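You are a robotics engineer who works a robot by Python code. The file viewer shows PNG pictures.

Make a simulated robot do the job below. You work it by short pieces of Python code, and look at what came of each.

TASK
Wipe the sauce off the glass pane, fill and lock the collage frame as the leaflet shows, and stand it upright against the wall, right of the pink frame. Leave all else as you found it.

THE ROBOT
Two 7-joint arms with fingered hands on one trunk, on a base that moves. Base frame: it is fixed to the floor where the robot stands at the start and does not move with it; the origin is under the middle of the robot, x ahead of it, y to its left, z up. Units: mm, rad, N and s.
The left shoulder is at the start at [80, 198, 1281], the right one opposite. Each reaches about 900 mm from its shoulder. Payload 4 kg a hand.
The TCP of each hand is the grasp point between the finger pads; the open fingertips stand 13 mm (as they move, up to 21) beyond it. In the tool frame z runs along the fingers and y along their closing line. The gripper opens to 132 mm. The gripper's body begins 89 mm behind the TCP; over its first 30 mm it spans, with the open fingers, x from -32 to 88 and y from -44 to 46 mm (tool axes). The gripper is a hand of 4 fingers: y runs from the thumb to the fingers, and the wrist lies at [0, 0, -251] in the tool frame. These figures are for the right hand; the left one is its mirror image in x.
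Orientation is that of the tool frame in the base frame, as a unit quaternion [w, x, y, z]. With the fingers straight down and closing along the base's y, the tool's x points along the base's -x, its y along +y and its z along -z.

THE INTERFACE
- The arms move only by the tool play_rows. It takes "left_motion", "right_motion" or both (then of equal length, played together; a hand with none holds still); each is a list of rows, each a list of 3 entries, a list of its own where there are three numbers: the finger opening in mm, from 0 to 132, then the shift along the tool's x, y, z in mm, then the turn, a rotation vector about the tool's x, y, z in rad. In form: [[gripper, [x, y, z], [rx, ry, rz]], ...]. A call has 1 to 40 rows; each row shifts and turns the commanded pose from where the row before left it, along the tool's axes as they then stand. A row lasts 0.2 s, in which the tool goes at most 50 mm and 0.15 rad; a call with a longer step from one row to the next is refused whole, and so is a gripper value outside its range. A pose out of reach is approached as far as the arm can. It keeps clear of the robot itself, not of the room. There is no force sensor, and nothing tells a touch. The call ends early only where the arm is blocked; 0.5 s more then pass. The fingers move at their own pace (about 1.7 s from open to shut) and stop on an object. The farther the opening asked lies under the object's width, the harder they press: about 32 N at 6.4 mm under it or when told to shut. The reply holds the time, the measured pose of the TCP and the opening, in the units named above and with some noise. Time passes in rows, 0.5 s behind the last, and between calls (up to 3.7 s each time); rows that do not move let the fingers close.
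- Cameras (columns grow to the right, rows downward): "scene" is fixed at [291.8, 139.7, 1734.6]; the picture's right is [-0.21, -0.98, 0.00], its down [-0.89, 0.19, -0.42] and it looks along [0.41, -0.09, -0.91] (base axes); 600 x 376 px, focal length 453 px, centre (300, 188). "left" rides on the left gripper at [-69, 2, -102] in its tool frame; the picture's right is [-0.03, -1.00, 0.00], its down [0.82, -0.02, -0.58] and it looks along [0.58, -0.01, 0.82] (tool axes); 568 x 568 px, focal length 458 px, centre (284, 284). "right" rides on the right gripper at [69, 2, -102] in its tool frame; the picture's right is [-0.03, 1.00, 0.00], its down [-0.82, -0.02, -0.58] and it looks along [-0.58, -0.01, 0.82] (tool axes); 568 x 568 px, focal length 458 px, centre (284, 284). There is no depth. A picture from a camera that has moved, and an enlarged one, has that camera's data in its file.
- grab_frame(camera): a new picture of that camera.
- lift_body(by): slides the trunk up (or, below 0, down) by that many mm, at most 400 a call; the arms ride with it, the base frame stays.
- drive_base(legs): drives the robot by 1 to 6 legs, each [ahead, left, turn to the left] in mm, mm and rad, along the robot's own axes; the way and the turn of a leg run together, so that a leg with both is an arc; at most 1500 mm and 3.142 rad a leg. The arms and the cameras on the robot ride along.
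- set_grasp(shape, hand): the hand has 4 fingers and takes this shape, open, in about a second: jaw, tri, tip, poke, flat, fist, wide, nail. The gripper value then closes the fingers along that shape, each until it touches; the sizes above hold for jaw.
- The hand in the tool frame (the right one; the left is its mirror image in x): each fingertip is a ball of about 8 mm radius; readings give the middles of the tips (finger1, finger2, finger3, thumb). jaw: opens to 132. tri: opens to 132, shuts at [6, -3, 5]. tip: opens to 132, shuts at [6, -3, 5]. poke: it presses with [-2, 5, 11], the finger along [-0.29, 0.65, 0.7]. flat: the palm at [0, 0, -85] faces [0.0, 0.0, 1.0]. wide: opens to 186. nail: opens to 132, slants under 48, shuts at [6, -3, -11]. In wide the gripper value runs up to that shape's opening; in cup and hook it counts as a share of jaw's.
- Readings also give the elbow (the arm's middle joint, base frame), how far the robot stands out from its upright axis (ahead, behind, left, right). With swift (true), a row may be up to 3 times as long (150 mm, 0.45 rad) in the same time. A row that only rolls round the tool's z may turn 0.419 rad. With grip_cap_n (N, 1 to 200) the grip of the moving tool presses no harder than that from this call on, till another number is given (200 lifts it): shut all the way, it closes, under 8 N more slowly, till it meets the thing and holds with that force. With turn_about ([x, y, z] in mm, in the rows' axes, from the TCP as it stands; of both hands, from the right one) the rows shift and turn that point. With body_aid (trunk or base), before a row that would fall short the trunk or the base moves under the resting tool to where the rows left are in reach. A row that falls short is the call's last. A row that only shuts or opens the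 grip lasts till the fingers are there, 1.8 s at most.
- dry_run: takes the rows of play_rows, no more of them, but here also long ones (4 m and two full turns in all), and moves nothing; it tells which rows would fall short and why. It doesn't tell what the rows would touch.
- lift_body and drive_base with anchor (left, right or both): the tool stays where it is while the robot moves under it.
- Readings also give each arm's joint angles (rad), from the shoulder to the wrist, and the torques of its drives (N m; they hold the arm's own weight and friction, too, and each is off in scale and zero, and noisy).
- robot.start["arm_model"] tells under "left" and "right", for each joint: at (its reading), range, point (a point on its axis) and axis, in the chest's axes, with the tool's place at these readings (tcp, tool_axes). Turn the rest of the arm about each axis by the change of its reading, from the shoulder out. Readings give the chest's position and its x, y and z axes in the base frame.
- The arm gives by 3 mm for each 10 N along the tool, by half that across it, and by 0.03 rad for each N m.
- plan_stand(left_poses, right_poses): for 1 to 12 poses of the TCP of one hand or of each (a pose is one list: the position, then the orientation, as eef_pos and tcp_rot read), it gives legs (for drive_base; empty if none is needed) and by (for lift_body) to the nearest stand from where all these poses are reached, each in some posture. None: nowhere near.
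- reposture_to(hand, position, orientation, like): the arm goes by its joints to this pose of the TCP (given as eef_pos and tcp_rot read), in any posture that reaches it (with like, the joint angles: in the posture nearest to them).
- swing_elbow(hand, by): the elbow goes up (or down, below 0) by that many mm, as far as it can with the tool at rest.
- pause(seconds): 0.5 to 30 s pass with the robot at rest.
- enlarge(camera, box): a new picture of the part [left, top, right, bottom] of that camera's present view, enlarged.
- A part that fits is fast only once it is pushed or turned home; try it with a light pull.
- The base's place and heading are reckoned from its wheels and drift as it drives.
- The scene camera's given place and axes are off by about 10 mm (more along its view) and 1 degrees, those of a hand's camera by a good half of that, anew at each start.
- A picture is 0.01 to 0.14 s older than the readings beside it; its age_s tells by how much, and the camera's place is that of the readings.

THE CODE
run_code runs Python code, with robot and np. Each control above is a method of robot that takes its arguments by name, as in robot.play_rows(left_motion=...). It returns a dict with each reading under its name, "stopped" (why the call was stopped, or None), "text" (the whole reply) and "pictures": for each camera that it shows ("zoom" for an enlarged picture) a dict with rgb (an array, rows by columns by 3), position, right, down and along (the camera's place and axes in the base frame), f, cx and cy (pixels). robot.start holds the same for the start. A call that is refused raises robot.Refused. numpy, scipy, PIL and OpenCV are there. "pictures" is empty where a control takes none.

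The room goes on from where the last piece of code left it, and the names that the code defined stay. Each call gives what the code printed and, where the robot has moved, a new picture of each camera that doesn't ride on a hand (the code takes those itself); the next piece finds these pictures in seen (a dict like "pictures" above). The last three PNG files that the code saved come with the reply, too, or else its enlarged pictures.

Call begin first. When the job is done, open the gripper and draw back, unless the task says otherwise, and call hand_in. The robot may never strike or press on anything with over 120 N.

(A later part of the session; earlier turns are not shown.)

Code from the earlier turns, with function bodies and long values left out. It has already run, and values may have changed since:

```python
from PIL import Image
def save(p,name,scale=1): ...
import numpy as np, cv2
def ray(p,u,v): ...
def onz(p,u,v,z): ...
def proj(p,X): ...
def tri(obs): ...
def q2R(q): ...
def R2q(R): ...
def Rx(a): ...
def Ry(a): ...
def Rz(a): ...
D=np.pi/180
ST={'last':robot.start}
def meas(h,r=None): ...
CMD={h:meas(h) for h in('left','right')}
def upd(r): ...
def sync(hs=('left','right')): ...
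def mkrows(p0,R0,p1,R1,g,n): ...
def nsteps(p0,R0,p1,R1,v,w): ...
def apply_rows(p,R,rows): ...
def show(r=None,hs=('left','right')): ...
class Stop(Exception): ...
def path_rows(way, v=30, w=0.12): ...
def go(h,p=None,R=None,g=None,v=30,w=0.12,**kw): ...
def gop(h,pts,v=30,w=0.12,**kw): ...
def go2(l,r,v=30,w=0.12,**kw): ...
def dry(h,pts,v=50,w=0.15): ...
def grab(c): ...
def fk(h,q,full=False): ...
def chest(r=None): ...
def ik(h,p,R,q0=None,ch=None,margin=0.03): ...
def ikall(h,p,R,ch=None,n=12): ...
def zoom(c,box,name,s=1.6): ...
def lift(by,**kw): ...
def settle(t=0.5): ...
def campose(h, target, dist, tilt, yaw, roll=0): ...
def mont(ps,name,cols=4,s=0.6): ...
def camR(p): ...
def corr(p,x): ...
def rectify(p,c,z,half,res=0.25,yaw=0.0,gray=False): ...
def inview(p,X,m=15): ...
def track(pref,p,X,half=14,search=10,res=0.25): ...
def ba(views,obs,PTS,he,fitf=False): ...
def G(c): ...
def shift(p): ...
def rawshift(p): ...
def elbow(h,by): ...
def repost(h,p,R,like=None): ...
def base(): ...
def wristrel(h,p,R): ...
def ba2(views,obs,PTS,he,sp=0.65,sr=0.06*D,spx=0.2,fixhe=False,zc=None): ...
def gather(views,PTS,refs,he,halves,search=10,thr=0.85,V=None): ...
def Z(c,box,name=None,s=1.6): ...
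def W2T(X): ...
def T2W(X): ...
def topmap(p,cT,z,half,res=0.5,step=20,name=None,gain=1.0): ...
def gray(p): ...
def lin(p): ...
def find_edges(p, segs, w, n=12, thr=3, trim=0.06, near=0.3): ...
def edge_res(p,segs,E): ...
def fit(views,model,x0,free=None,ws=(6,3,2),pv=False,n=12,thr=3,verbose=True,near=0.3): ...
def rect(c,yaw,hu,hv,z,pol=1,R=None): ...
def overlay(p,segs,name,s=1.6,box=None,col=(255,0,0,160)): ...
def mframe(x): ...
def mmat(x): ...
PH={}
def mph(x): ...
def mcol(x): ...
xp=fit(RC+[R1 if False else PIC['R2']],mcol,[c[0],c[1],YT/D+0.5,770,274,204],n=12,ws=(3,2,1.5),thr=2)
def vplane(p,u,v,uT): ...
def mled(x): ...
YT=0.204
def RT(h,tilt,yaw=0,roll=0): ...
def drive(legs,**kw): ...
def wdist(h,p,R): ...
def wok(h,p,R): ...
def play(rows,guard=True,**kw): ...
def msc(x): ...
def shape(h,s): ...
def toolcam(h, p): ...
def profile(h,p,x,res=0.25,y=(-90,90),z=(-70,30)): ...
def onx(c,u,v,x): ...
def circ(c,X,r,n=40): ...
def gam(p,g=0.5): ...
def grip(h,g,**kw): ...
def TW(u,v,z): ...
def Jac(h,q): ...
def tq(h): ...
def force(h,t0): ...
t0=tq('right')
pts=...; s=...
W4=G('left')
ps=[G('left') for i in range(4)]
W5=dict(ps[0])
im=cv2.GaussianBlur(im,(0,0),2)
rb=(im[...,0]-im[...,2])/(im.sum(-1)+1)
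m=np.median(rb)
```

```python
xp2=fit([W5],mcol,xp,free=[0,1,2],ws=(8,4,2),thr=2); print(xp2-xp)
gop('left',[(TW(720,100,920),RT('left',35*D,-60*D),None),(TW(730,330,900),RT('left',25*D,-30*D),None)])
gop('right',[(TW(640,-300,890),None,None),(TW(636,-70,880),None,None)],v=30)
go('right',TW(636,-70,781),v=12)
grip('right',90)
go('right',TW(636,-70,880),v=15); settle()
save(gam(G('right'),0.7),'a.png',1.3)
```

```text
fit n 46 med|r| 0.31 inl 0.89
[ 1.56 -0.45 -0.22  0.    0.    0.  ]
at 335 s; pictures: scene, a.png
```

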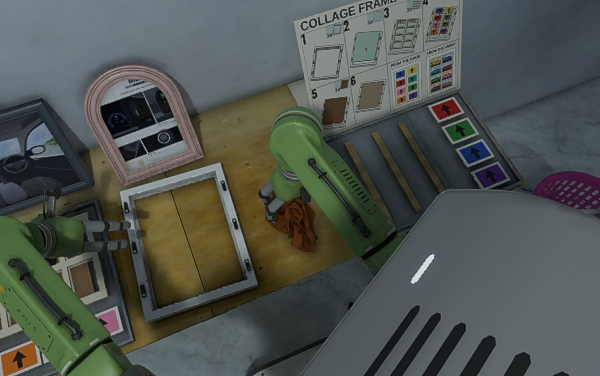

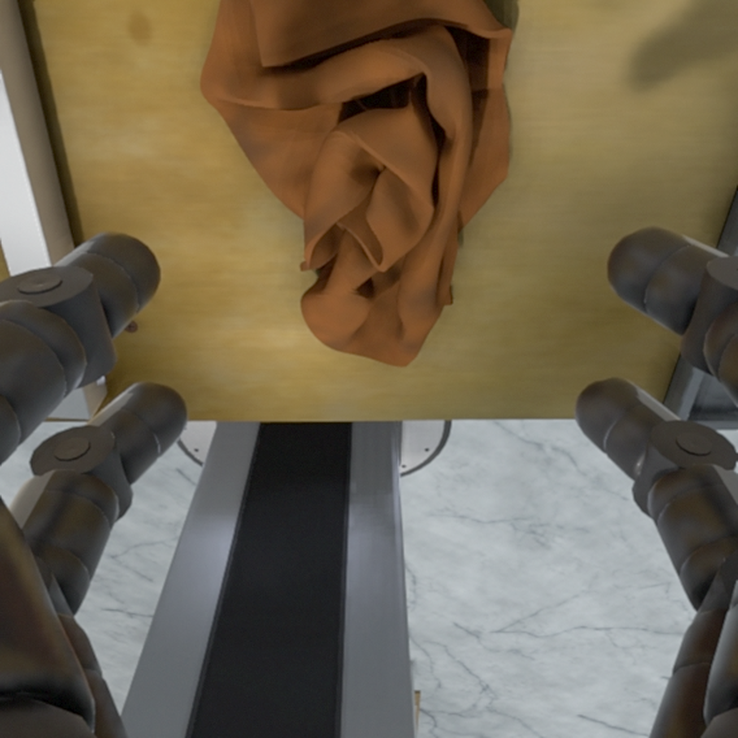

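```python
RL=RT('left',0,-90*D); RR=RT('right',0,90*D)
cp,cR=chest()
for zc in(1200,1230,1260):
    ch=(np.array([cp[0],cp[1],zc]),cR); print('chest',zc)
    for (u,v,z) in[(661,-336,776),(661,-336,835),(675,-40,835),(693,177,835),(693,177,785)]:
        ql,el=ik('left',TW(u,v+128,z),RL,[-0.6,0,1.1,0.6,0.8,-2,0.9],ch); qr,er=ik('right',TW(u,v-128,z),RR,[0.4,-0.3,1.3,0.8,0.8,-2,0.3],ch)
        print((u,v,z),ql,round(el,1),qr,round(er,1))
```

```text
chest 1200
(661, -336, 776) [-0.84  0.7   0.6   0.28  0.62 -1.92  1.46] 0.0 [ 0.64  0.09  1.16  0.49  0.75 -2.15  0.1 ] 0.0
(661, -336, 835) [-0.84  0.69  0.76  0.24  0.71 -2.08  1.55] 0.0 [ 0.64  0.11  1.26  0.49  0.88 -2.36  0.23] 0.0
(675, -40, 835) [-0.33 -0.28  1.57  0.59  0.91 -2.41  1.25] 0.0 [-0.   -0.4   1.63  0.67  0.93 -2.43  0.93] 0.0
(693, 177, 835) [ 0.18 -0.26  1.51  0.65  0.95 -2.45  0.77] 0.0 [-0.48 -0.    1.44  0.39  0.84 -2.3   1.31] 0.0
(693, 177, 785) [ 0.18 -0.25  1.34  0.75  0.86 -2.32  0.68] 0.0 [-0.48 -0.02  1.29  0.47  0.76 -2.18  1.23] 0.0
chest 1230
(661, -336, 776) [-0.84  0.74  0.48  0.29  0.57 -1.83  1.42] 0.0 [ 0.64  0.1   1.03  0.56  0.71 -2.09  0.06] 0.0
(661, -336, 835) [-0.84  0.69  0.68  0.26  0.66 -2.    1.51] 0.0 [ 0.64  0.1   1.18  0.53  0.83 -2.28  0.17] 0.0
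(675, -40, 835) [-0.33 -0.28  1.49  0.62  0.85 -2.31  1.19] 0.0 [-0.   -0.42  1.6   0.63  0.83 -2.29  0.83] 0.0
(693, 177, 835) [ 0.18 -0.26  1.41  0.72  0.89 -2.38  0.72] 0.0 [-0.48 -0.02  1.36  0.44  0.79 -2.22  1.26] 0.0
(693, 177, 785) [ 0.18 -0.24  1.24  0.77  0.8  -2.23  0.62] 0.0 [-0.48 -0.01  1.22  0.48  0.71 -2.08  1.18] 0.0
chest 1260
(661, -336, 776) [-0.84  0.8   0.34  0.29  0.52 -1.72  1.37] 0.0 [ 0.64  0.12  0.95  0.56  0.66 -2.    0.01] 0.0
(661, -336, 835) [-0.84  0.7   0.59  0.28  0.62 -1.92  1.46] 0.0 [ 0.64  0.08  1.21  0.41  0.72 -2.11  0.07] 0.0
(675, -40, 835) [-0.33 -0.27  1.39  0.67  0.8  -2.24  1.14] 0.0 [-0.   -0.41  1.5   0.68  0.79 -2.21  0.78] 0.0
(693, 177, 835) [ 0.18 -0.25  1.31  0.76  0.84 -2.29  0.66] 0.0 [-0.48 -0.02  1.27  0.48  0.74 -2.15  1.21] 0.0
(693, 177, 785) [ 0.18 -0.22  1.16  0.78  0.74 -2.13  0.56] 0.0 [-0.48  0.    1.14  0.49  0.66 -1.99  1.13] 0.0
at 335 s; pictures: none, as the robot has not moved
```

```python
go2((TW(720,330,900),RT('left',10*D,-60*D),84),(TW(690,-250,900),RT('right',10*D,45*D),84))
r=upd(robot.lift_body(by=float(1220-chest()[0][2]),anchor='both')); print(r['stopped']); settle(); sync(); show()
drive([[22,-14,0]])
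go('right',TW(661,-470,840),RR)
gop('left',[(TW(700,100,860),RL,None),(TW(661,-200,840),RL,None)]); settle(); show()
A=G('left');B=G('right'); mont([gam(A,0.8),gam(B,0.8)],'a.png',2,1.3)
```

```text
None
left pos [637.4 470.6 903.1] err [0. 0. 0.] rot err [0. 0. 0.] open 82.9 q [0.323, -0.195, 1.585, 0.398, 0.93, -2.168, 1.004] elb [337.5, 351.5, 1121.2]
right pos [ 725.6 -105.8  903.8] err [0. 0. 0.] rot err [0. 0. 0.] open 82.6 q [0.284, -0.344, 1.395, 0.908, 1.056, -2.381, 1.442] elb [401.5, -115.5, 1072.4]
stopped None t 340.7 base [178.3, 68.1, 0.197] chest [182.5, 72.2, 1280.2]
base T [211.05  15.16] heading rel -0.5729577951308221
left pos [688.9 -61.1 838.4] err [ 1.09  0.84 -1.6 ] rot err [0.23 0.11 0.08] open 83.0 q [-0.84, 0.459, 0.941, 0.201, 0.635, -1.955, 1.485] elb [441.0, 124.1, 1116.5]
right pos [ 742.5 -327.9  841.3] err [-0.01 -1.56  1.3 ] rot err [ 0.25 -0.06 -0.24] open 82.6 q [0.661, 0.009, 1.04, 0.813, 0.888, -2.367, 0.223] elb [466.3, -191.4, 1039.8]
stopped None t 350.1 base [203.7, 57.5, 0.194] chest [206.5, 58.7, 1262.0]
at 350 s; pictures: scene, a.png
```

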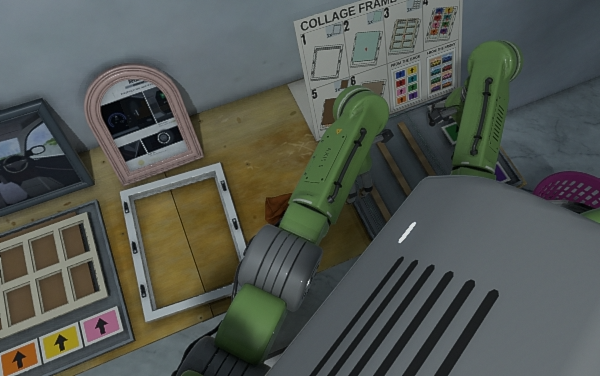

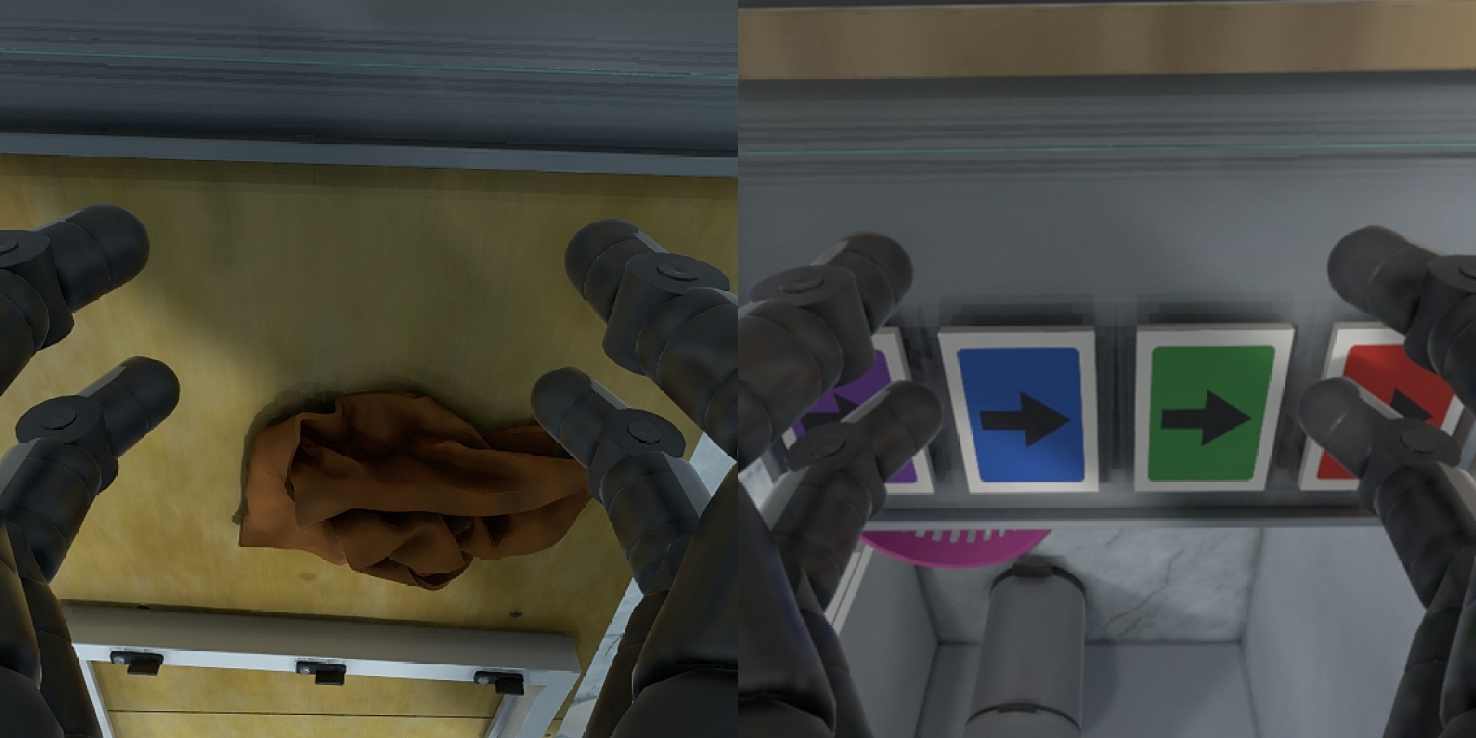

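```python
lift(-30)
go2((TW(661,-200,815),RL,None),(TW(661,-470,815),RR,None)); settle(); show()
A=G('left');B=G('right')
def line_u(x): # x: v at u=661, yaw(deg), z
    return [(TW(661+a*70,x[0]+a*70*np.tan(x[1]*D),x[2]),TW(661-a*70,x[0]-a*70*np.tan(x[1]*D),x[2]),0) for a in(1,)]
topmap(gam(A,0.7),[661,-225],769.3,(80,50),0.15,step=5,name='a.png')
topmap(gam(B,0.7),[661,-455],769.3,(80,50),0.15,step=5,name='b.png')
for k in('green','blue'):
    x=fit([B],mph,PH[k],free=[0,1,2],ws=(8,4,2)); print(k,W2T(np.r_[x[:2]-PH[k][:2],0]),x[2]-PH[k][2])
print(W2T(np.r_[xp[:2],0]))
```

```text
left pos [687.7 -62.5 814.3] err [-0.11 -0.56 -0.7 ] rot err [-0.11  0.23 -0.08] open 83.0 q [-0.838, 0.456, 0.942, 0.225, 0.658, -1.983, 1.499] elb [441.4, 120.0, 1085.4]
right pos [ 743.  -326.3  815.3] err [0.49 0.04 0.3 ] rot err [-0.18  0.14  0.33] open 82.6 q [0.654, 0.009, 1.049, 0.82, 0.897, -2.389, 0.236] elb [470.6, -186.7, 1012.8]
stopped None t 352.8 base [203.7, 57.5, 0.194] chest [206.9, 59.1, 1230.0]
fit n 46 med|r| 0.34 inl 0.98
green [-0.62 -1.39  0.  ] -0.15206468523057914
fit n 44 med|r| 0.21 inl 1.0
blue [-0.76 -1.46  0.  ] -0.08063093548422984
[ 658.69 -341.28    0.  ]
at 353 s; pictures: scene, a.png, b.png
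```

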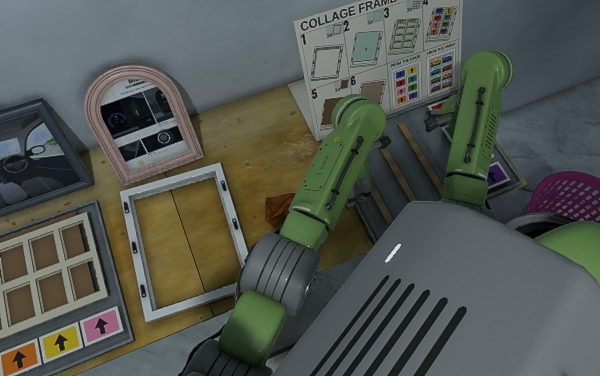

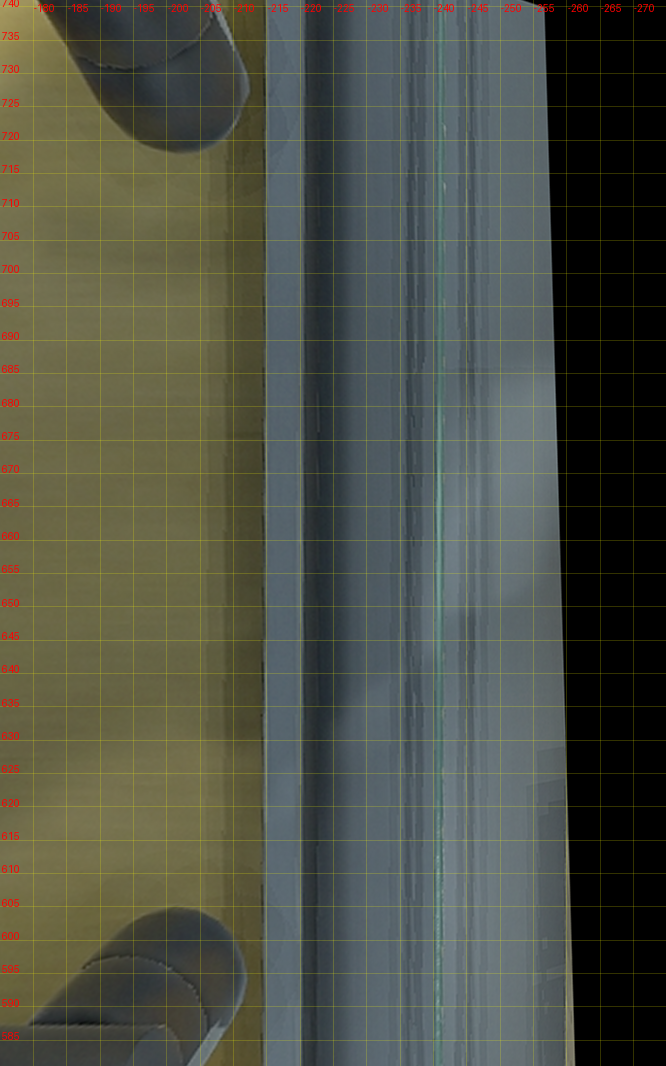

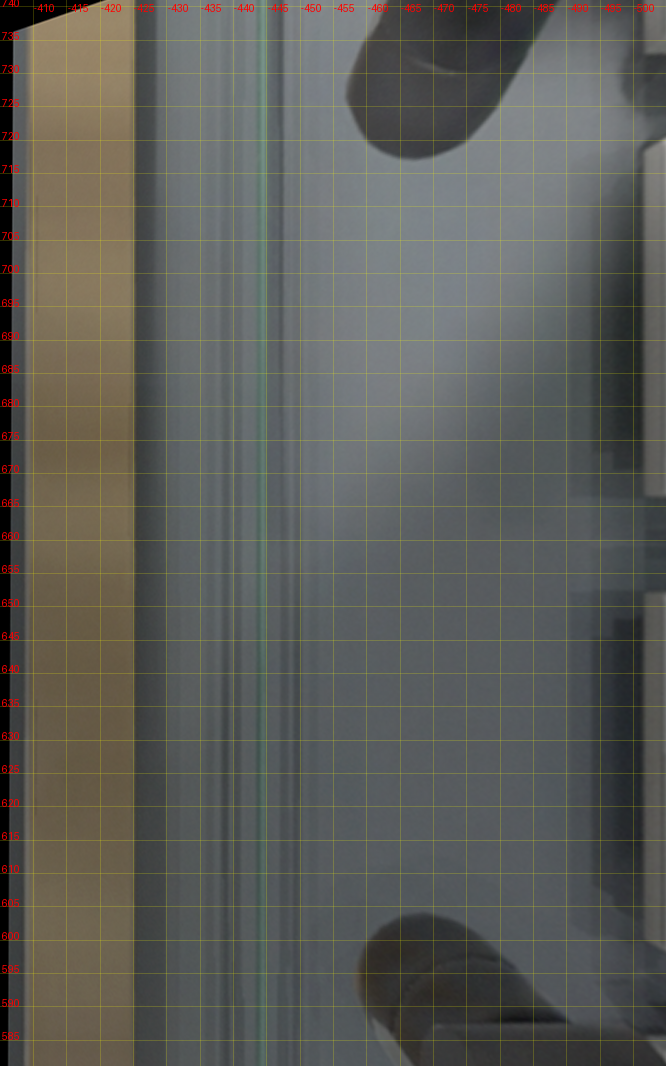

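```python
go2((TW(658,-212,800),RL,None),(TW(658,-472.5,800),RR,None),v=10)
go2((TW(658,-212,782),RL,None),(TW(658,-472.5,782),RR,None),v=6); settle(); show()
A=G('left');B=G('right'); mont([gam(A,0.7),gam(B,0.7)],'a.png',2,1.3)
go2((TW(658,-212,775.5),RL,None),(TW(658,-472.5,775.5),RR,None),v=3); settle(); show()
A=G('left');B=G('right'); mont([gam(A,0.7),gam(B,0.7)],'b.png',2,1.3)
def tips(h):
    p,R=meas(h); return W2T(p+(R@np.array(ST['last'][h+'_fingertips']).T).T)
print(tips('left'),tips('right'))
```

```text
left pos [687.6 -74.3 781.6] err [ 0.3  0.  -0.4] rot err [-0.11  0.23 -0.08] open 83.0 q [-0.859, 0.511, 0.808, 0.269, 0.63, -1.932, 1.491] elb [444.8, 114.7, 1066.1]
right pos [ 739.4 -327.3  780.9] err [-0.68  2.1  -1.1 ] rot err [-0.18  0.14  0.33] open 82.6 q [0.66, -0.009, 1.042, 0.787, 0.827, -2.288, 0.159] elb [464.5, -188.3, 994.1]
stopped None t 355.7 base [203.7, 57.5, 0.194] chest [207.0, 59.5, 1218.7]
left pos [686.5 -73.8 774.6] err [-0.8  0.5 -0.9] rot err [-0.11  0.23 -0.08] open 83.0 q [-0.857, 0.511, 0.794, 0.272, 0.621, -1.915, 1.482] elb [443.6, 115.8, 1064.0]
right pos [ 739.4 -327.5  774.9] err [-0.68  1.9  -0.6 ] rot err [-0.25  0.06  0.24] open 83.6 q [0.66, -0.003, 1.023, 0.787, 0.813, -2.265, 0.147] elb [464.4, -188.6, 995.7]
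stopped None t 357.2 base [203.7, 57.5, 0.194] chest [206.8, 59.5, 1218.7]
[[ 707.77 -229.32  769.4 ]
 [ 707.12 -194.22  769.57]
 [ 607.42 -193.78  769.4 ]
 [ 607.07 -229.48  770.34]] [[ 707.43 -452.31  769.63]
 [ 708.19 -488.51  769.18]
 [ 608.09 -488.43  770.36]
 [ 606.83 -452.64  769.32]]
at 357 s; pictures: scene, a.png, b.png
```

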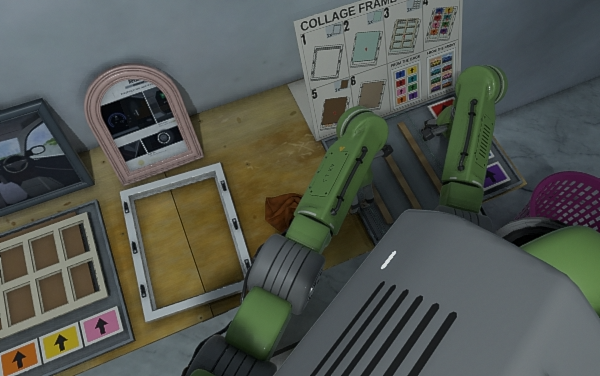

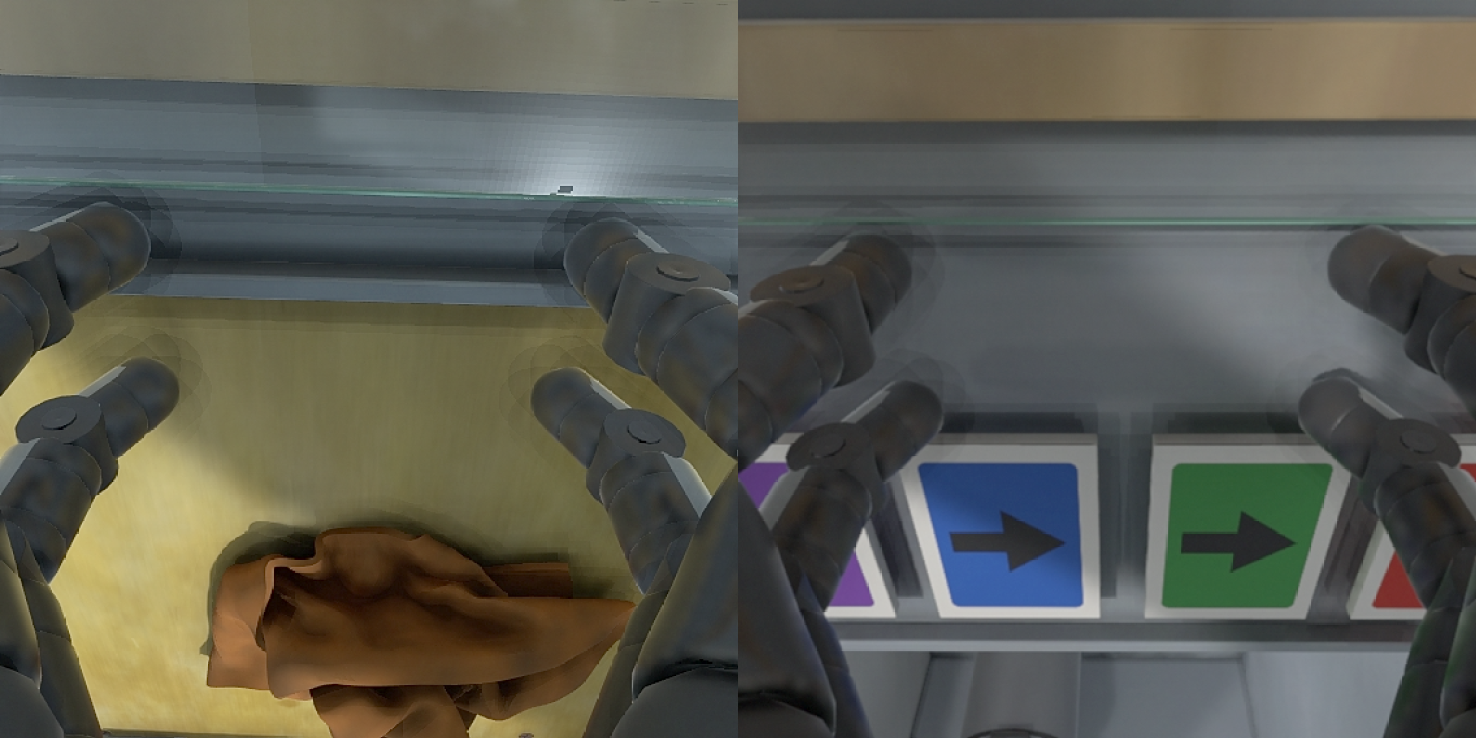

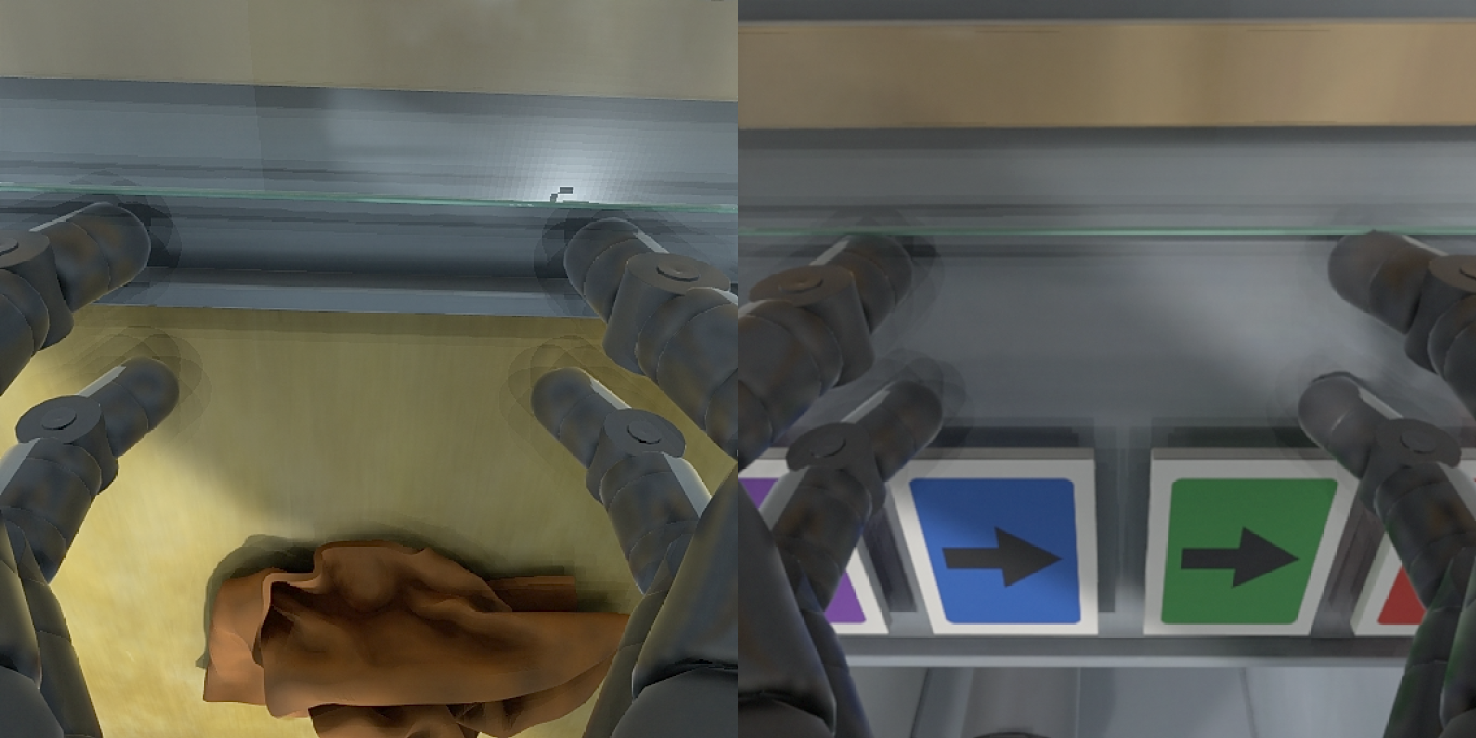

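```python
def rel2(dl,dr,v=3,**kw):
    return go2((CMD['left'][0]+T2W(dl),None,None),(CMD['right'][0]+T2W(dr),None,None),v=v,**kw)
rel2([0,-2,0.5],[0,0,0.5]); settle()
tl0,tr0=tq('left'),tq('right')
def rep():
    print('F',force('left',tl0),force('right',tr0),'err',W2T(meas('left')[0]-CMD['left'][0]),W2T(meas('right')[0]-CMD['right'][0]),'tipx',np.array(ST['last']['left_fingertips'])[:,0],np.array(ST['last']['right_fingertips'])[:,0])
rep()
for dl,dr in[(-1.5,0),(-1.5,1),(-1.5,1.5),(-1.5,1.5)]:
    rel2([0,dl,0],[0,dr,0]); settle(); rep()
A=G('left');B=G('right'); mont([gam(A,0.7),gam(B,0.7)],'b.png',2,1.3); print(tips('left'),tips('right'))
```

```text
F [0. 0. 0.] [0. 0. 0.] err [-0.04 -0.14 -0.3 ] [-0.26  2.1  -1.2 ] tipx [-17.9  17.2  17.5 -18.2] [ 18.  -18.2 -17.7  18.1]
F [-0.11  0.95 -0.02] [-0.24  0.22 -0.05] err [-1.2  1.2 -1.4] [-0.26  2.1  -1.2 ] tipx [-17.9  17.2  17.5 -18.2] [ 18.  -18.2 -17.7  18.1]
F [0.05 3.76 0.31] [ 0.32 -1.98 -0.47] err [-1.51  0.21 -1.9 ] [-0.18  1.49 -0.6 ] tipx [-17.9  17.2  17.5 -18.2] [ 18.  -18.2 -17.7  17.9]
F [-0.36  6.    1.29] [ 0.93 -5.49 -0.56] err [-1.6   1.73 -2.3 ] [0.06 0.14 0.1 ] tipx [-17.9  17.2  17.5 -19. ] [ 18.  -18.2 -17.7  19.2]
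F [-0.9   8.56  1.08] [-0.21 -9.51  0.32] err [-0.62  4.04 -1.6 ] [ 0.33 -1.52  1.6 ] tipx [-17.9  17.2  17.5 -18. ] [ 18.  -18.2 -17.7  17.7]
[[ 707.87 -233.77  769.01]
 [ 707.12 -198.68  769.29]
 [ 607.42 -198.51  769.38]
 [ 608.37 -234.01  768.7 ]] [[ 708.15 -452.12  772.27]
 [ 708.69 -488.33  771.92]
 [ 608.6  -487.68  773.13]
 [ 609.54 -452.29  771.38]]
at 363 s; pictures: scene, b.png
```

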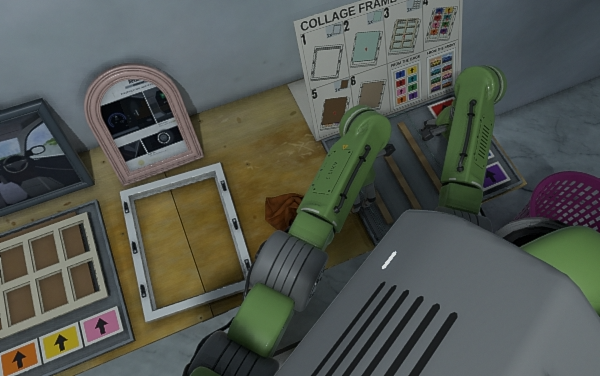

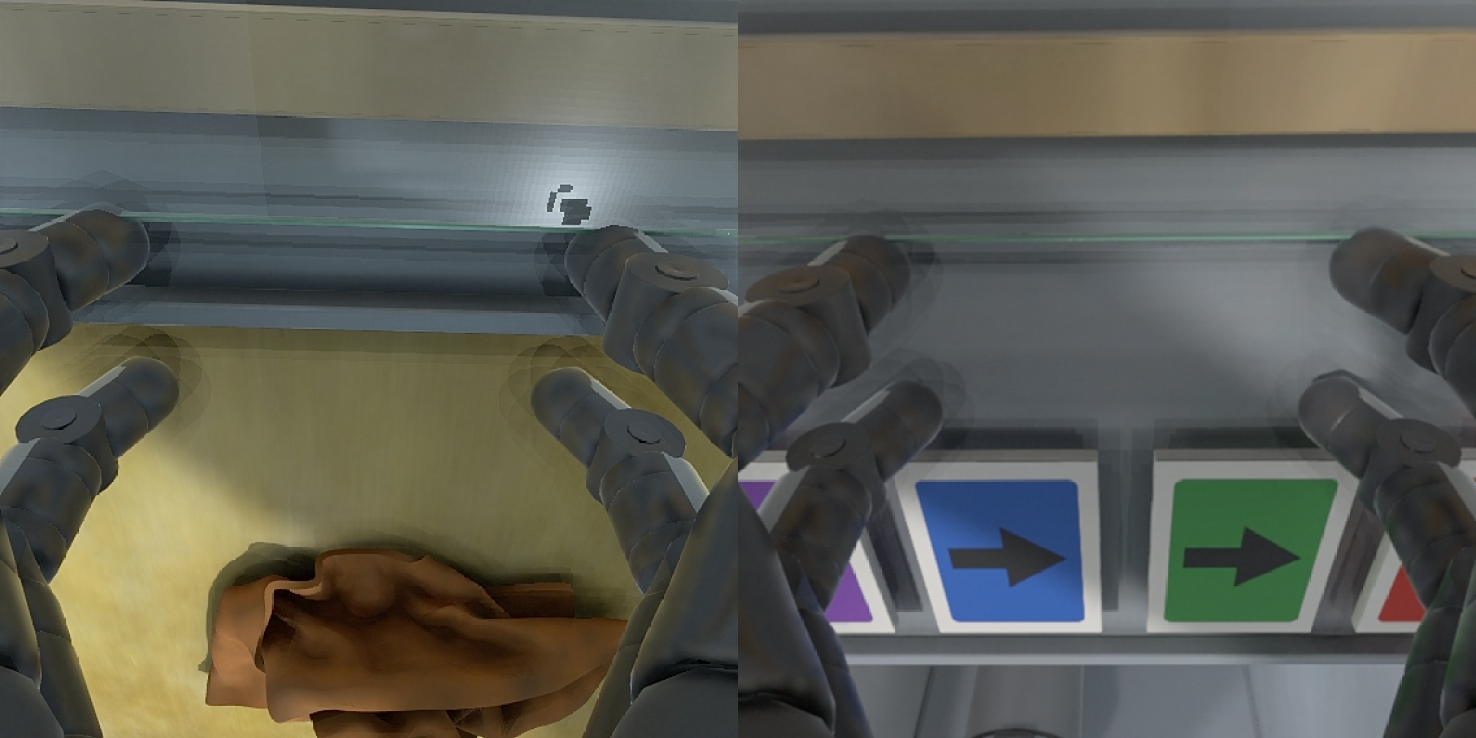

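```python
for dl,dr in[(-1.7,1.7),(-1.7,1.7)]:
    rel2([0,dl,0],[0,dr,-0.3],tol=15); settle(); rep()
A0=G('left');B0=G('right')
rel2([0,0,6],[0,0,6],v=2,tol=15); settle(); rep()
A=G('left');B=G('right'); mont([gam(A0,0.7),gam(B0,0.7),gam(A,0.7),gam(B,0.7)],'b.png',2,1.1); print(tips('left'),tips('right'))
```

```text
F [-0.71 13.04  0.69] [  0.82 -13.26   0.46] err [-0.74  5.67 -2.1 ] [ 0.11 -1.84  2.4 ] tipx [-17.9  17.2  17.5 -18.5] [ 18.  -18.2 -17.7  17.9]
F [-0.66 18.03  2.78] [  0.22 -17.28   2.39] err [-0.23  6.85 -2.2 ] [ 0.72 -3.06  4.  ] tipx [-17.8  17.2  17.5 -17.8] [ 18.  -18.2 -17.7  18.2]
F [-0.03 17.54 -2.49] [  1.76 -18.22  -2.64] err [ 0.08  5.87 -4.4 ] [-0.54 -3.71  1.6 ] tipx [-18.7  17.2  17.5 -17.8] [ 18.  -18.2 -17.7  18.2]
[[ 708.34 -236.22  772.47]
 [ 707.89 -200.32  772.94]
 [ 608.19 -199.88  772.61]
 [ 608.14 -235.18  772.75]] [[ 707.32 -451.12  777.41]
 [ 707.76 -487.33  777.47]
 [ 607.67 -486.38  778.78]
 [ 607.41 -450.51  776.93]]
at 367 s; pictures: scene, b.png
```

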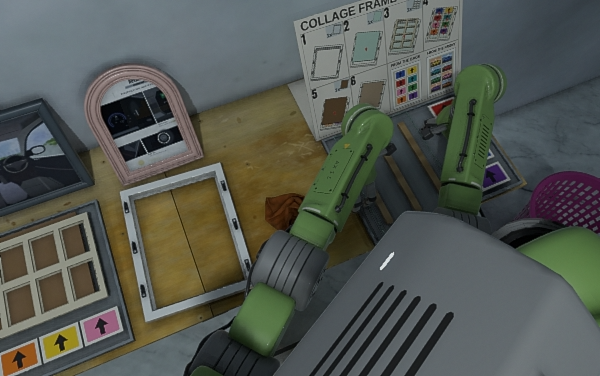

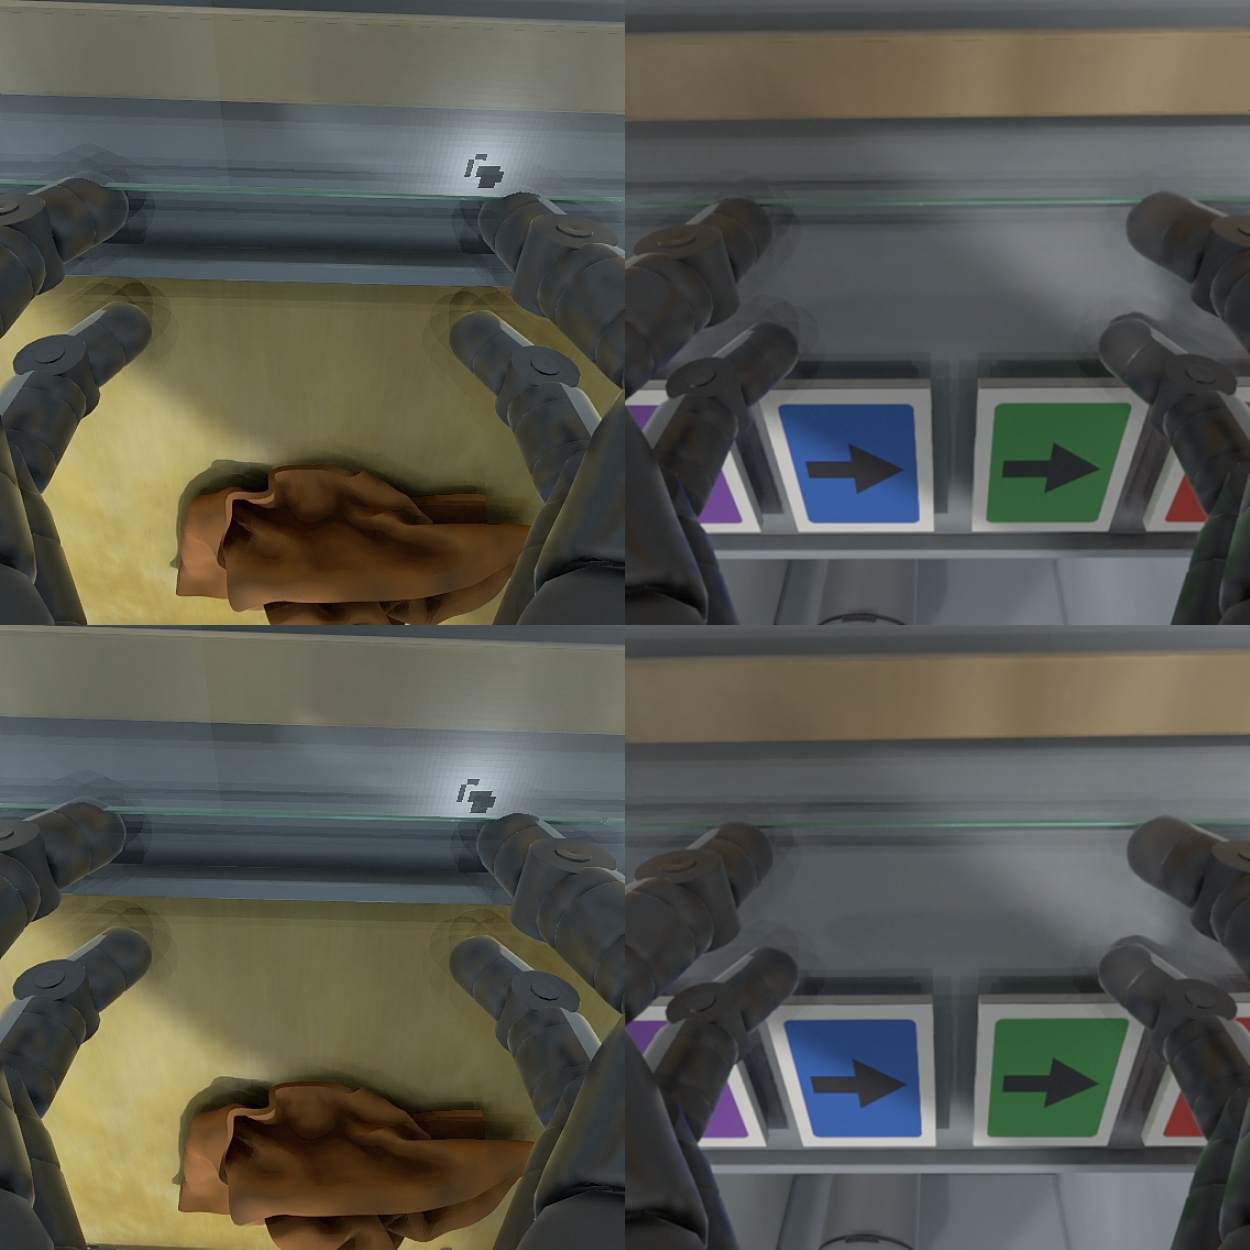

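```python
def greenline(p,cols=(170,230,290,350,400),rows=(140,230)):
    I=np.asarray(p['rgb']).astype(float); g=I[...,1]-0.5*(I[...,0]+I[...,2]); o=[]
    for c in cols:
        pr=g[rows[0]:rows[1],c-12:c+12].mean(1); pr=pr-np.median(pr); j=np.argmax(pr); w=np.clip(pr[max(j-3,0):j+4],0,None); o.append(rows[0]+max(j-3,0)+(w*np.arange(len(w))).sum()/w.sum()+0.5)
    return np.array(o)
print(greenline(A0),greenline(B0)); print(greenline(A),greenline(B))
rel2([0,0,14],[0,0,10],v=3,tol=15); settle(); rep(); print(greenline(grab('left')),greenline(grab('right')))
settle(6); rep(); A=G('left');B=G('right'); print(greenline(A),greenline(B))
mont([gam(A,0.7),gam(B,0.7)],'b.png',2,1.1); print(tips('left'),tips('right'))
```

```text
[172.27 174.   175.97 178.03 179.29] [184.97 184.39 184.07 183.39 183.12]
[170.37 172.   173.81 175.21 176.31] [182.25 181.98 181.32 181.07 180.53]
F [-0.3  15.9  -2.17] [  1.54 -16.42  -2.73] err [ 0.24  6.14 -5.6 ] [-0.59 -1.97  1.1 ] tipx [-18.7  17.2  17.5 -17.5] [ 18.  -18.2 -17.7  18.2]
[169.14 170.95 172.33 174.23 175.34] [181.33 181.12 180.95 180.23 179.96]
F [-1.   15.19 -2.02] [  2.61 -16.94  -3.63] err [ 0.43  6.1  -5.3 ] [-0.47 -1.89  1.1 ] tipx [-18.7  17.2  17.5 -19.5] [ 18.4 -18.2 -17.7  18.2]
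[168.97 170.26 172.11 174.   175.03] [181.19 180.97 180.41 180.13 179.94]
[[ 708.63 -236.14  785.51]
 [ 708.28 -200.24  785.94]
 [ 608.58 -199.51  785.77]
 [ 608.33 -236.5   784.83]] [[ 707.09 -448.9   786.21]
 [ 707.84 -485.5   787.02]
 [ 607.75 -484.56  788.18]
 [ 607.59 -448.68  786.48]]
at 375 s; pictures: scene, b.png
```

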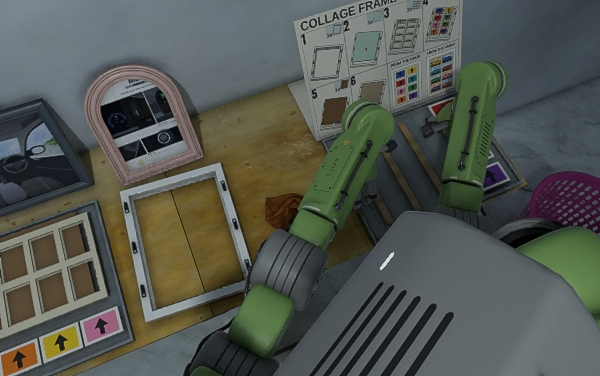

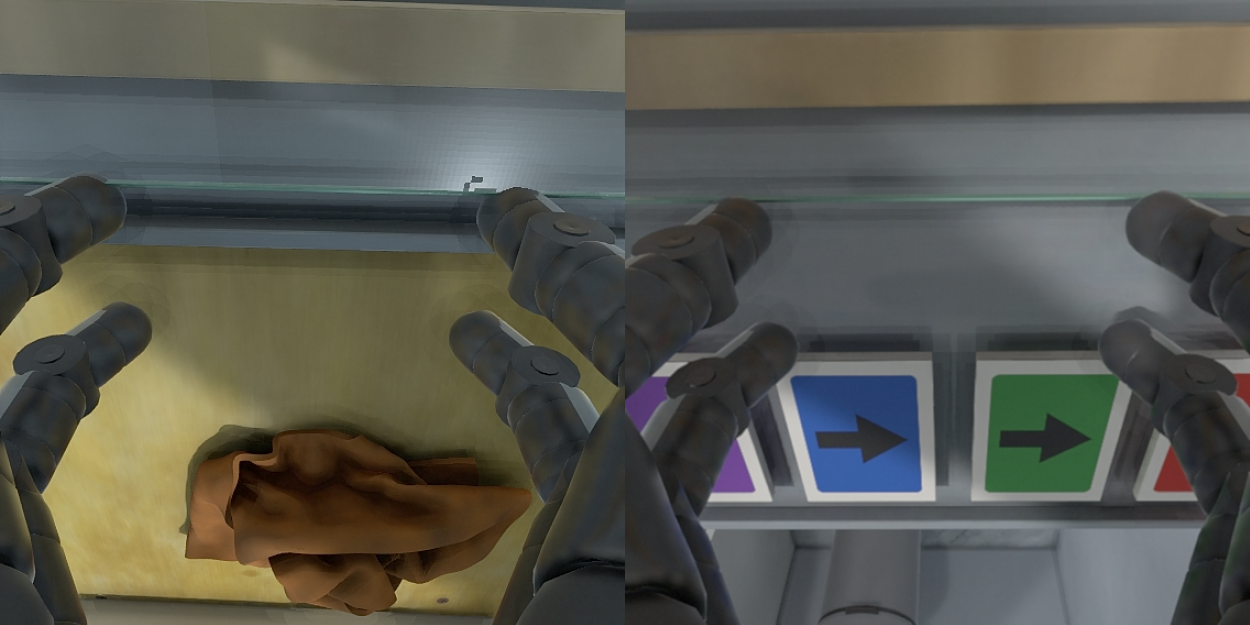

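```python
def edge_tool(h,p,z):
    c=toolcam(h,p); rows=greenline(p); return np.array([onz(c,u,v,z) for u,v in zip((170,230,290,350,400),rows)])
for h,p in(('left',A),('right',B)):
    for z in(5,8,11): print(h,z,edge_tool(h,p,z)[:,0])
for z in(5,8,11):
    l=meas('left')[0]+meas('left')[1]@edge_tool('left',A,z)[2]; r=meas('right')[0]+meas('right')[1]@edge_tool('right',B,z)[2]; print(z,W2T(l),W2T(r),W2T(l-r))
show()
za=Z('left',[40,120,180,260]); zb=Z('right',[420,120,560,260]); mont([gam(za,0.6),gam(zb,0.6)],'a.png',2,1.2)
```

```text
left 5 [-24.11 -24.28 -24.3  -24.3  -24.45]
left 8 [-22.89 -23.07 -23.08 -23.09 -23.24]
left 11 [-21.68 -21.85 -21.87 -21.88 -22.03]
right 5 [26.11 26.02 26.03 25.97 25.9 ]
right 8 [24.91 24.83 24.84 24.77 24.7 ]
right 11 [23.72 23.63 23.64 23.57 23.5 ]
5 [ 654.6  -241.5   785.36] [ 657.03 -441.04  787.06] [ -2.43 199.54  -1.7 ]
8 [ 654.52 -240.24  782.38] [ 657.03 -442.29  784.08] [ -2.52 202.05  -1.7 ]
11 [ 654.43 -238.98  779.4 ] [ 657.04 -443.53  781.1 ] [ -2.6  204.55  -1.71]
left pos [688.8 -79.4 790.7] err [-0.81  6.06 -5.3 ] rot err [ 0.77  0.4  -0.24] open 83.9 q [-0.866, 0.55, 0.799, 0.257, 0.642, -1.974, 1.517] elb [446.5, 107.8, 1068.9]
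right pos [ 738.5 -324.1  792.5] err [-0.08 -1.95  1.1 ] rot err [-0.97 -0.1  -0.24] open 84.4 q [0.649, -0.037, 1.101, 0.785, 0.845, -2.33, 0.204] elb [462.1, -185.7, 996.5]
stopped None t 374.6 base [203.7, 57.5, 0.194] chest [207.8, 58.9, 1214.1]
at 375 s; pictures: a.png
```

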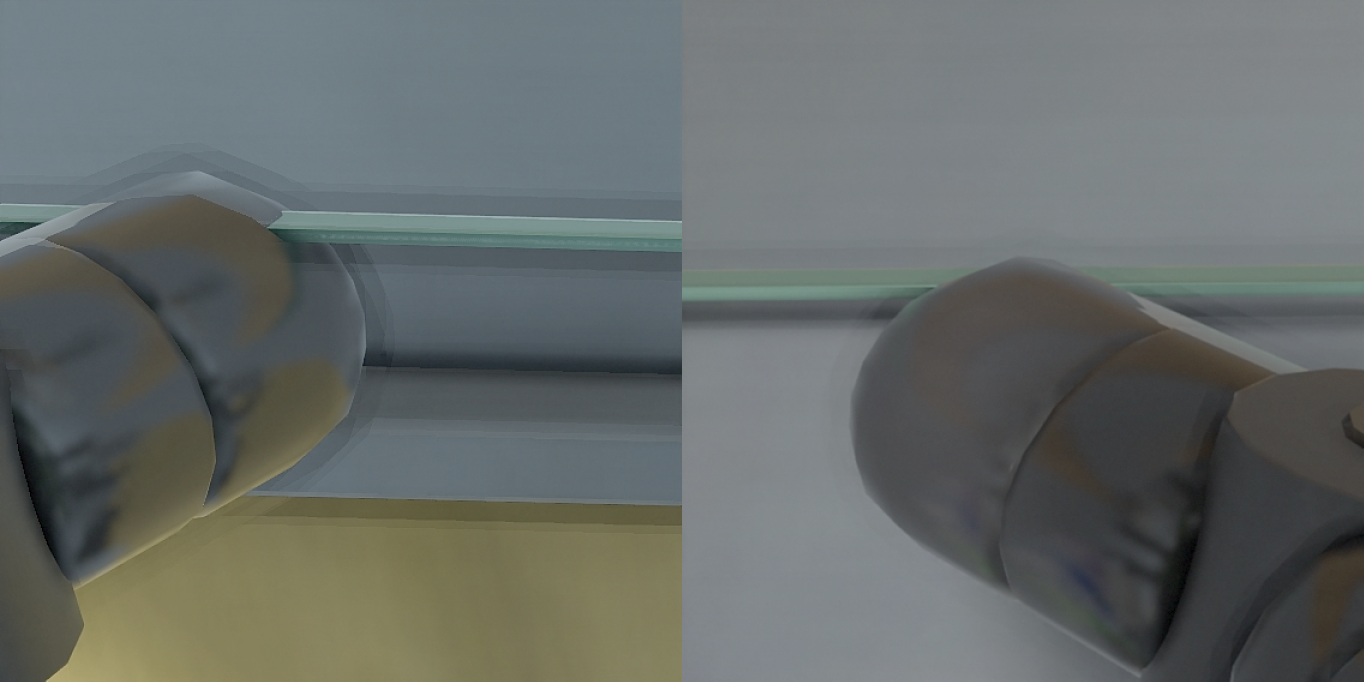

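```python
rel2([0,0,-17],[0,0,-14],v=2.5,tol=15); settle(); rep()
rel2([0,5,-1],[0,-5,0],v=1.5,tol=15); settle(); rep()
rel2([0,5,0],[0,-4,0],v=1.5,tol=15); settle(); rep()
print(W2T(CMD['left'][0]),W2T(CMD['right'][0])); print(tips('left'),tips('right'))
A=G('left');B=G('right'); print(greenline(A),greenline(B)); mont([gam(A,0.7),gam(B,0.7)],'b.png',2,1.1)
for p in(A,B): print([W2T(onz(p,u,v,769.2)) for u,v in zip((170,290,400),greenline(p)[::2])])
```

```text
F [-0.55 16.39 -0.3 ] [  1.83 -17.33   2.9 ] err [-0.06  5.19 -4.5 ] [ 0.5  -3.62  3.  ] tipx [-18.7  17.2  17.5 -19.1] [ 18.2 -18.2 -17.7  18.7]
F [ 1.27  3.58 -2.33] [-0.09 -2.16  2.86] err [-0.27  1.15 -2.5 ] [ 1.88 -0.34  2.2 ] tipx [-18.7  17.2  17.5 -19.1] [ 18.1 -18.2 -17.7  17.7]
F [0.02 0.36 0.34] [-0.14  0.65 -0.6 ] err [ 0.45 -1.35  0.1 ] [ 1.83 -0.01 -0.2 ] tipx [-18.7  17.2  17.5 -19.2] [ 17.3 -18.2 -17.7  18.5]
[ 658.  -213.4  778. ] [ 658.  -474.1  777.4]
[[ 708.73 -233.53  773.49]
 [ 708.28 -197.63  773.34]
 [ 608.58 -197.18  772.61]
 [ 608.43 -233.88  773.37]] [[ 709.34 -456.53  772.14]
 [ 710.35 -492.02  771.59]
 [ 610.24 -492.1   772.46]
 [ 609.83 -455.9   772.11]]
[154.36 156.1  157.97 159.3  160.47] [167.89 167.38 167.23 167.03 166.49]
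[array([ 684.6 , -240.82,  769.2 ]), array([ 653.85, -240.7 ,  769.2 ]), array([ 625.46, -240.81,  769.2 ])]
[array([ 626.75, -444.7 ,  769.2 ]), array([ 657.09, -444.6 ,  769.2 ]), array([ 684.76, -444.48,  769.2 ])]
at 380 s; pictures: scene, b.png
```

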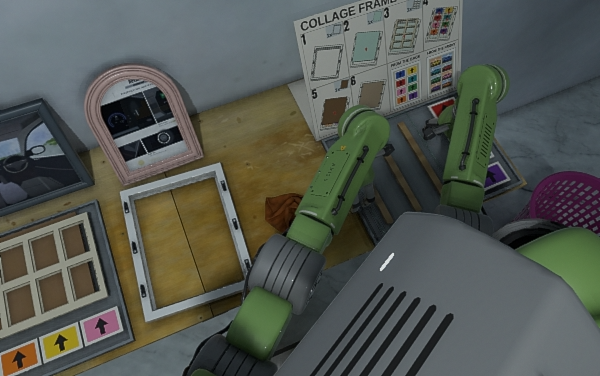

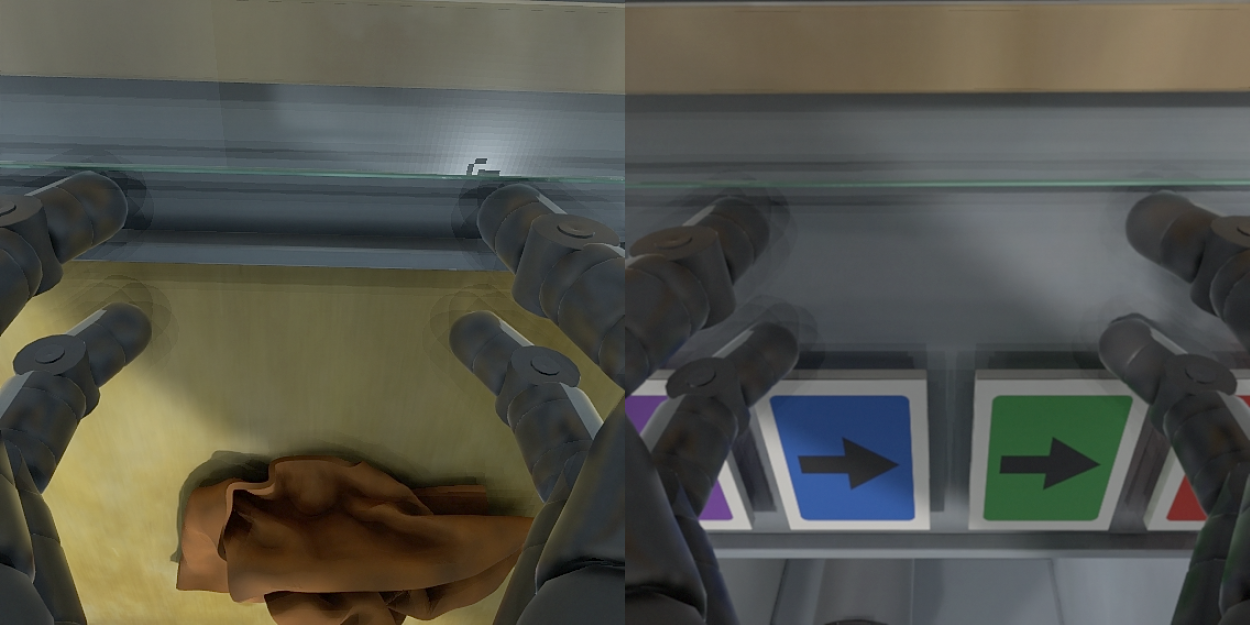

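```python
go2((TW(658,-212,773.5),None,None),(TW(657,-473.5,773),None,None),v=2); settle(); tl0,tr0=tq('left'),tq('right'); rep()
for dl,dr,zl,zr in[(-3,2.5,0,0),(-3,3,0.3,-0.8),(-3,3,0.5,-0.8),(-3,3,0.5,-0.8)]:
    rel2([0,dl,zl],[0,dr,zr],v=1.5,tol=15); settle(); rep()
print(tips('left'),tips('right')); print(greenline(grab('left')),greenline(grab('right')))
rel2([0,0,22],[0,0,19],v=2.5,tol=15); settle(); rep()
def pane_hold():
    A=G('left');B=G('right'); print(greenline(A),greenline(B))
    o=[]
    for z in(5,8):
        l=meas('left')[0]+meas('left')[1]@edge_tool('left',A,z)[2]; r=meas('right')[0]+meas('right')[1]@edge_tool('right',B,z)[2]; o.append(np.linalg.norm(l-r))
    print('width',o,'z tool est',5+3*(203.7-o[0])/(o[1]-o[0]),'tcp',W2T(meas('left')[0]),W2T(meas('right')[0])); return A,B
A,B=pane_hold(); settle(3); A,B=pane_hold()
za=Z('left',[40,120,180,260]); zb=Z('right',[420,120,560,260]); mont([gam(za,0.6),gam(zb,0.6)],'a.png',2,1.2)
```

```text
F [0. 0. 0.] [0. 0. 0.] err [-0.01 -1.53 -1.4 ] [0.68 0.35 0.5 ] tipx [-18.7  17.2  17.5 -19.2] [ 17.3 -18.2 -17.7  18.5]
F [-0.4   0.53 -0.23] [ 0.34 -2.15  0.68] err [-0.38  0.22 -1.1 ] [ 0.85 -0.35 -0.3 ] tipx [-18.7  17.2  17.5 -19.2] [ 17.3 -18.2 -17.7  19.5]
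F [-0.55  7.02  1.29] [ 1.68 -8.49  0.25] err [ 0.42  2.14 -1.6 ] [ 0.34 -0.38  0.2 ] tipx [-18.7  17.2  17.5 -18.4] [ 17.3 -18.2 -17.7  17.7]
F [-1.07 14.05  1.46] [  0.67 -17.21   1.28] err [ 0.6  5.  -2.3] [ 0.42 -4.01  1.3 ] tipx [-18.7  17.2  17.5 -19. ] [ 17.3 -18.2 -17.7  17.7]
F [-0.27 20.87  0.14] [  1.95 -24.88  -0.65] err [ 0.76  8.27 -2.  ] [-0.   -5.09  1.6 ] tipx [-18.7  17.2  17.5 -18.4] [ 18.2 -18.2 -17.7  17.7]
[[ 709.03 -234.45  767.95]
 [ 708.59 -198.55  768.25]
 [ 608.89 -198.1   767.54]
 [ 608.33 -234.01  768.14]] [[ 706.87 -449.17  766.87]
 [ 707.31 -485.58  766.69]
 [ 607.22 -484.64  767.82]
 [ 606.87 -449.23  768.22]]
[176.18 178.13 180.12 182.17 183.89] [193.07 192.38 192.05 191.27 191.06]
F [-0.94 22.56 -2.48] [  3.34 -25.61  -3.49] err [ 1.13  8.6  -5.8 ] [-0.61 -5.06  0.9 ] tipx [-17.9  17.2  17.5 -19.6] [ 18.8 -18.2 -17.7  17.2]
[173.45 175.28 177.05 179.12 180.27] [192.05 191.22 190.99 190.27 189.97]
width [np.float64(205.66952512068377), np.float64(208.28447759605405)] z tool est 2.7404654892572355 tcp [ 659.13 -215.4   791.  ] [ 656.39 -467.06  790.5 ]
[174.03 175.37 177.23 179.3  180.87] [191.33 191.07 190.47 190.33 190.18]
width [np.float64(205.57620795479357), np.float64(208.18858349992783)] z tool est 2.845400185718134 tcp [ 659.05 -215.28  790.9 ] [ 656.31 -466.94  790.4 ]
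at 393 s; pictures: scene, a.png
```

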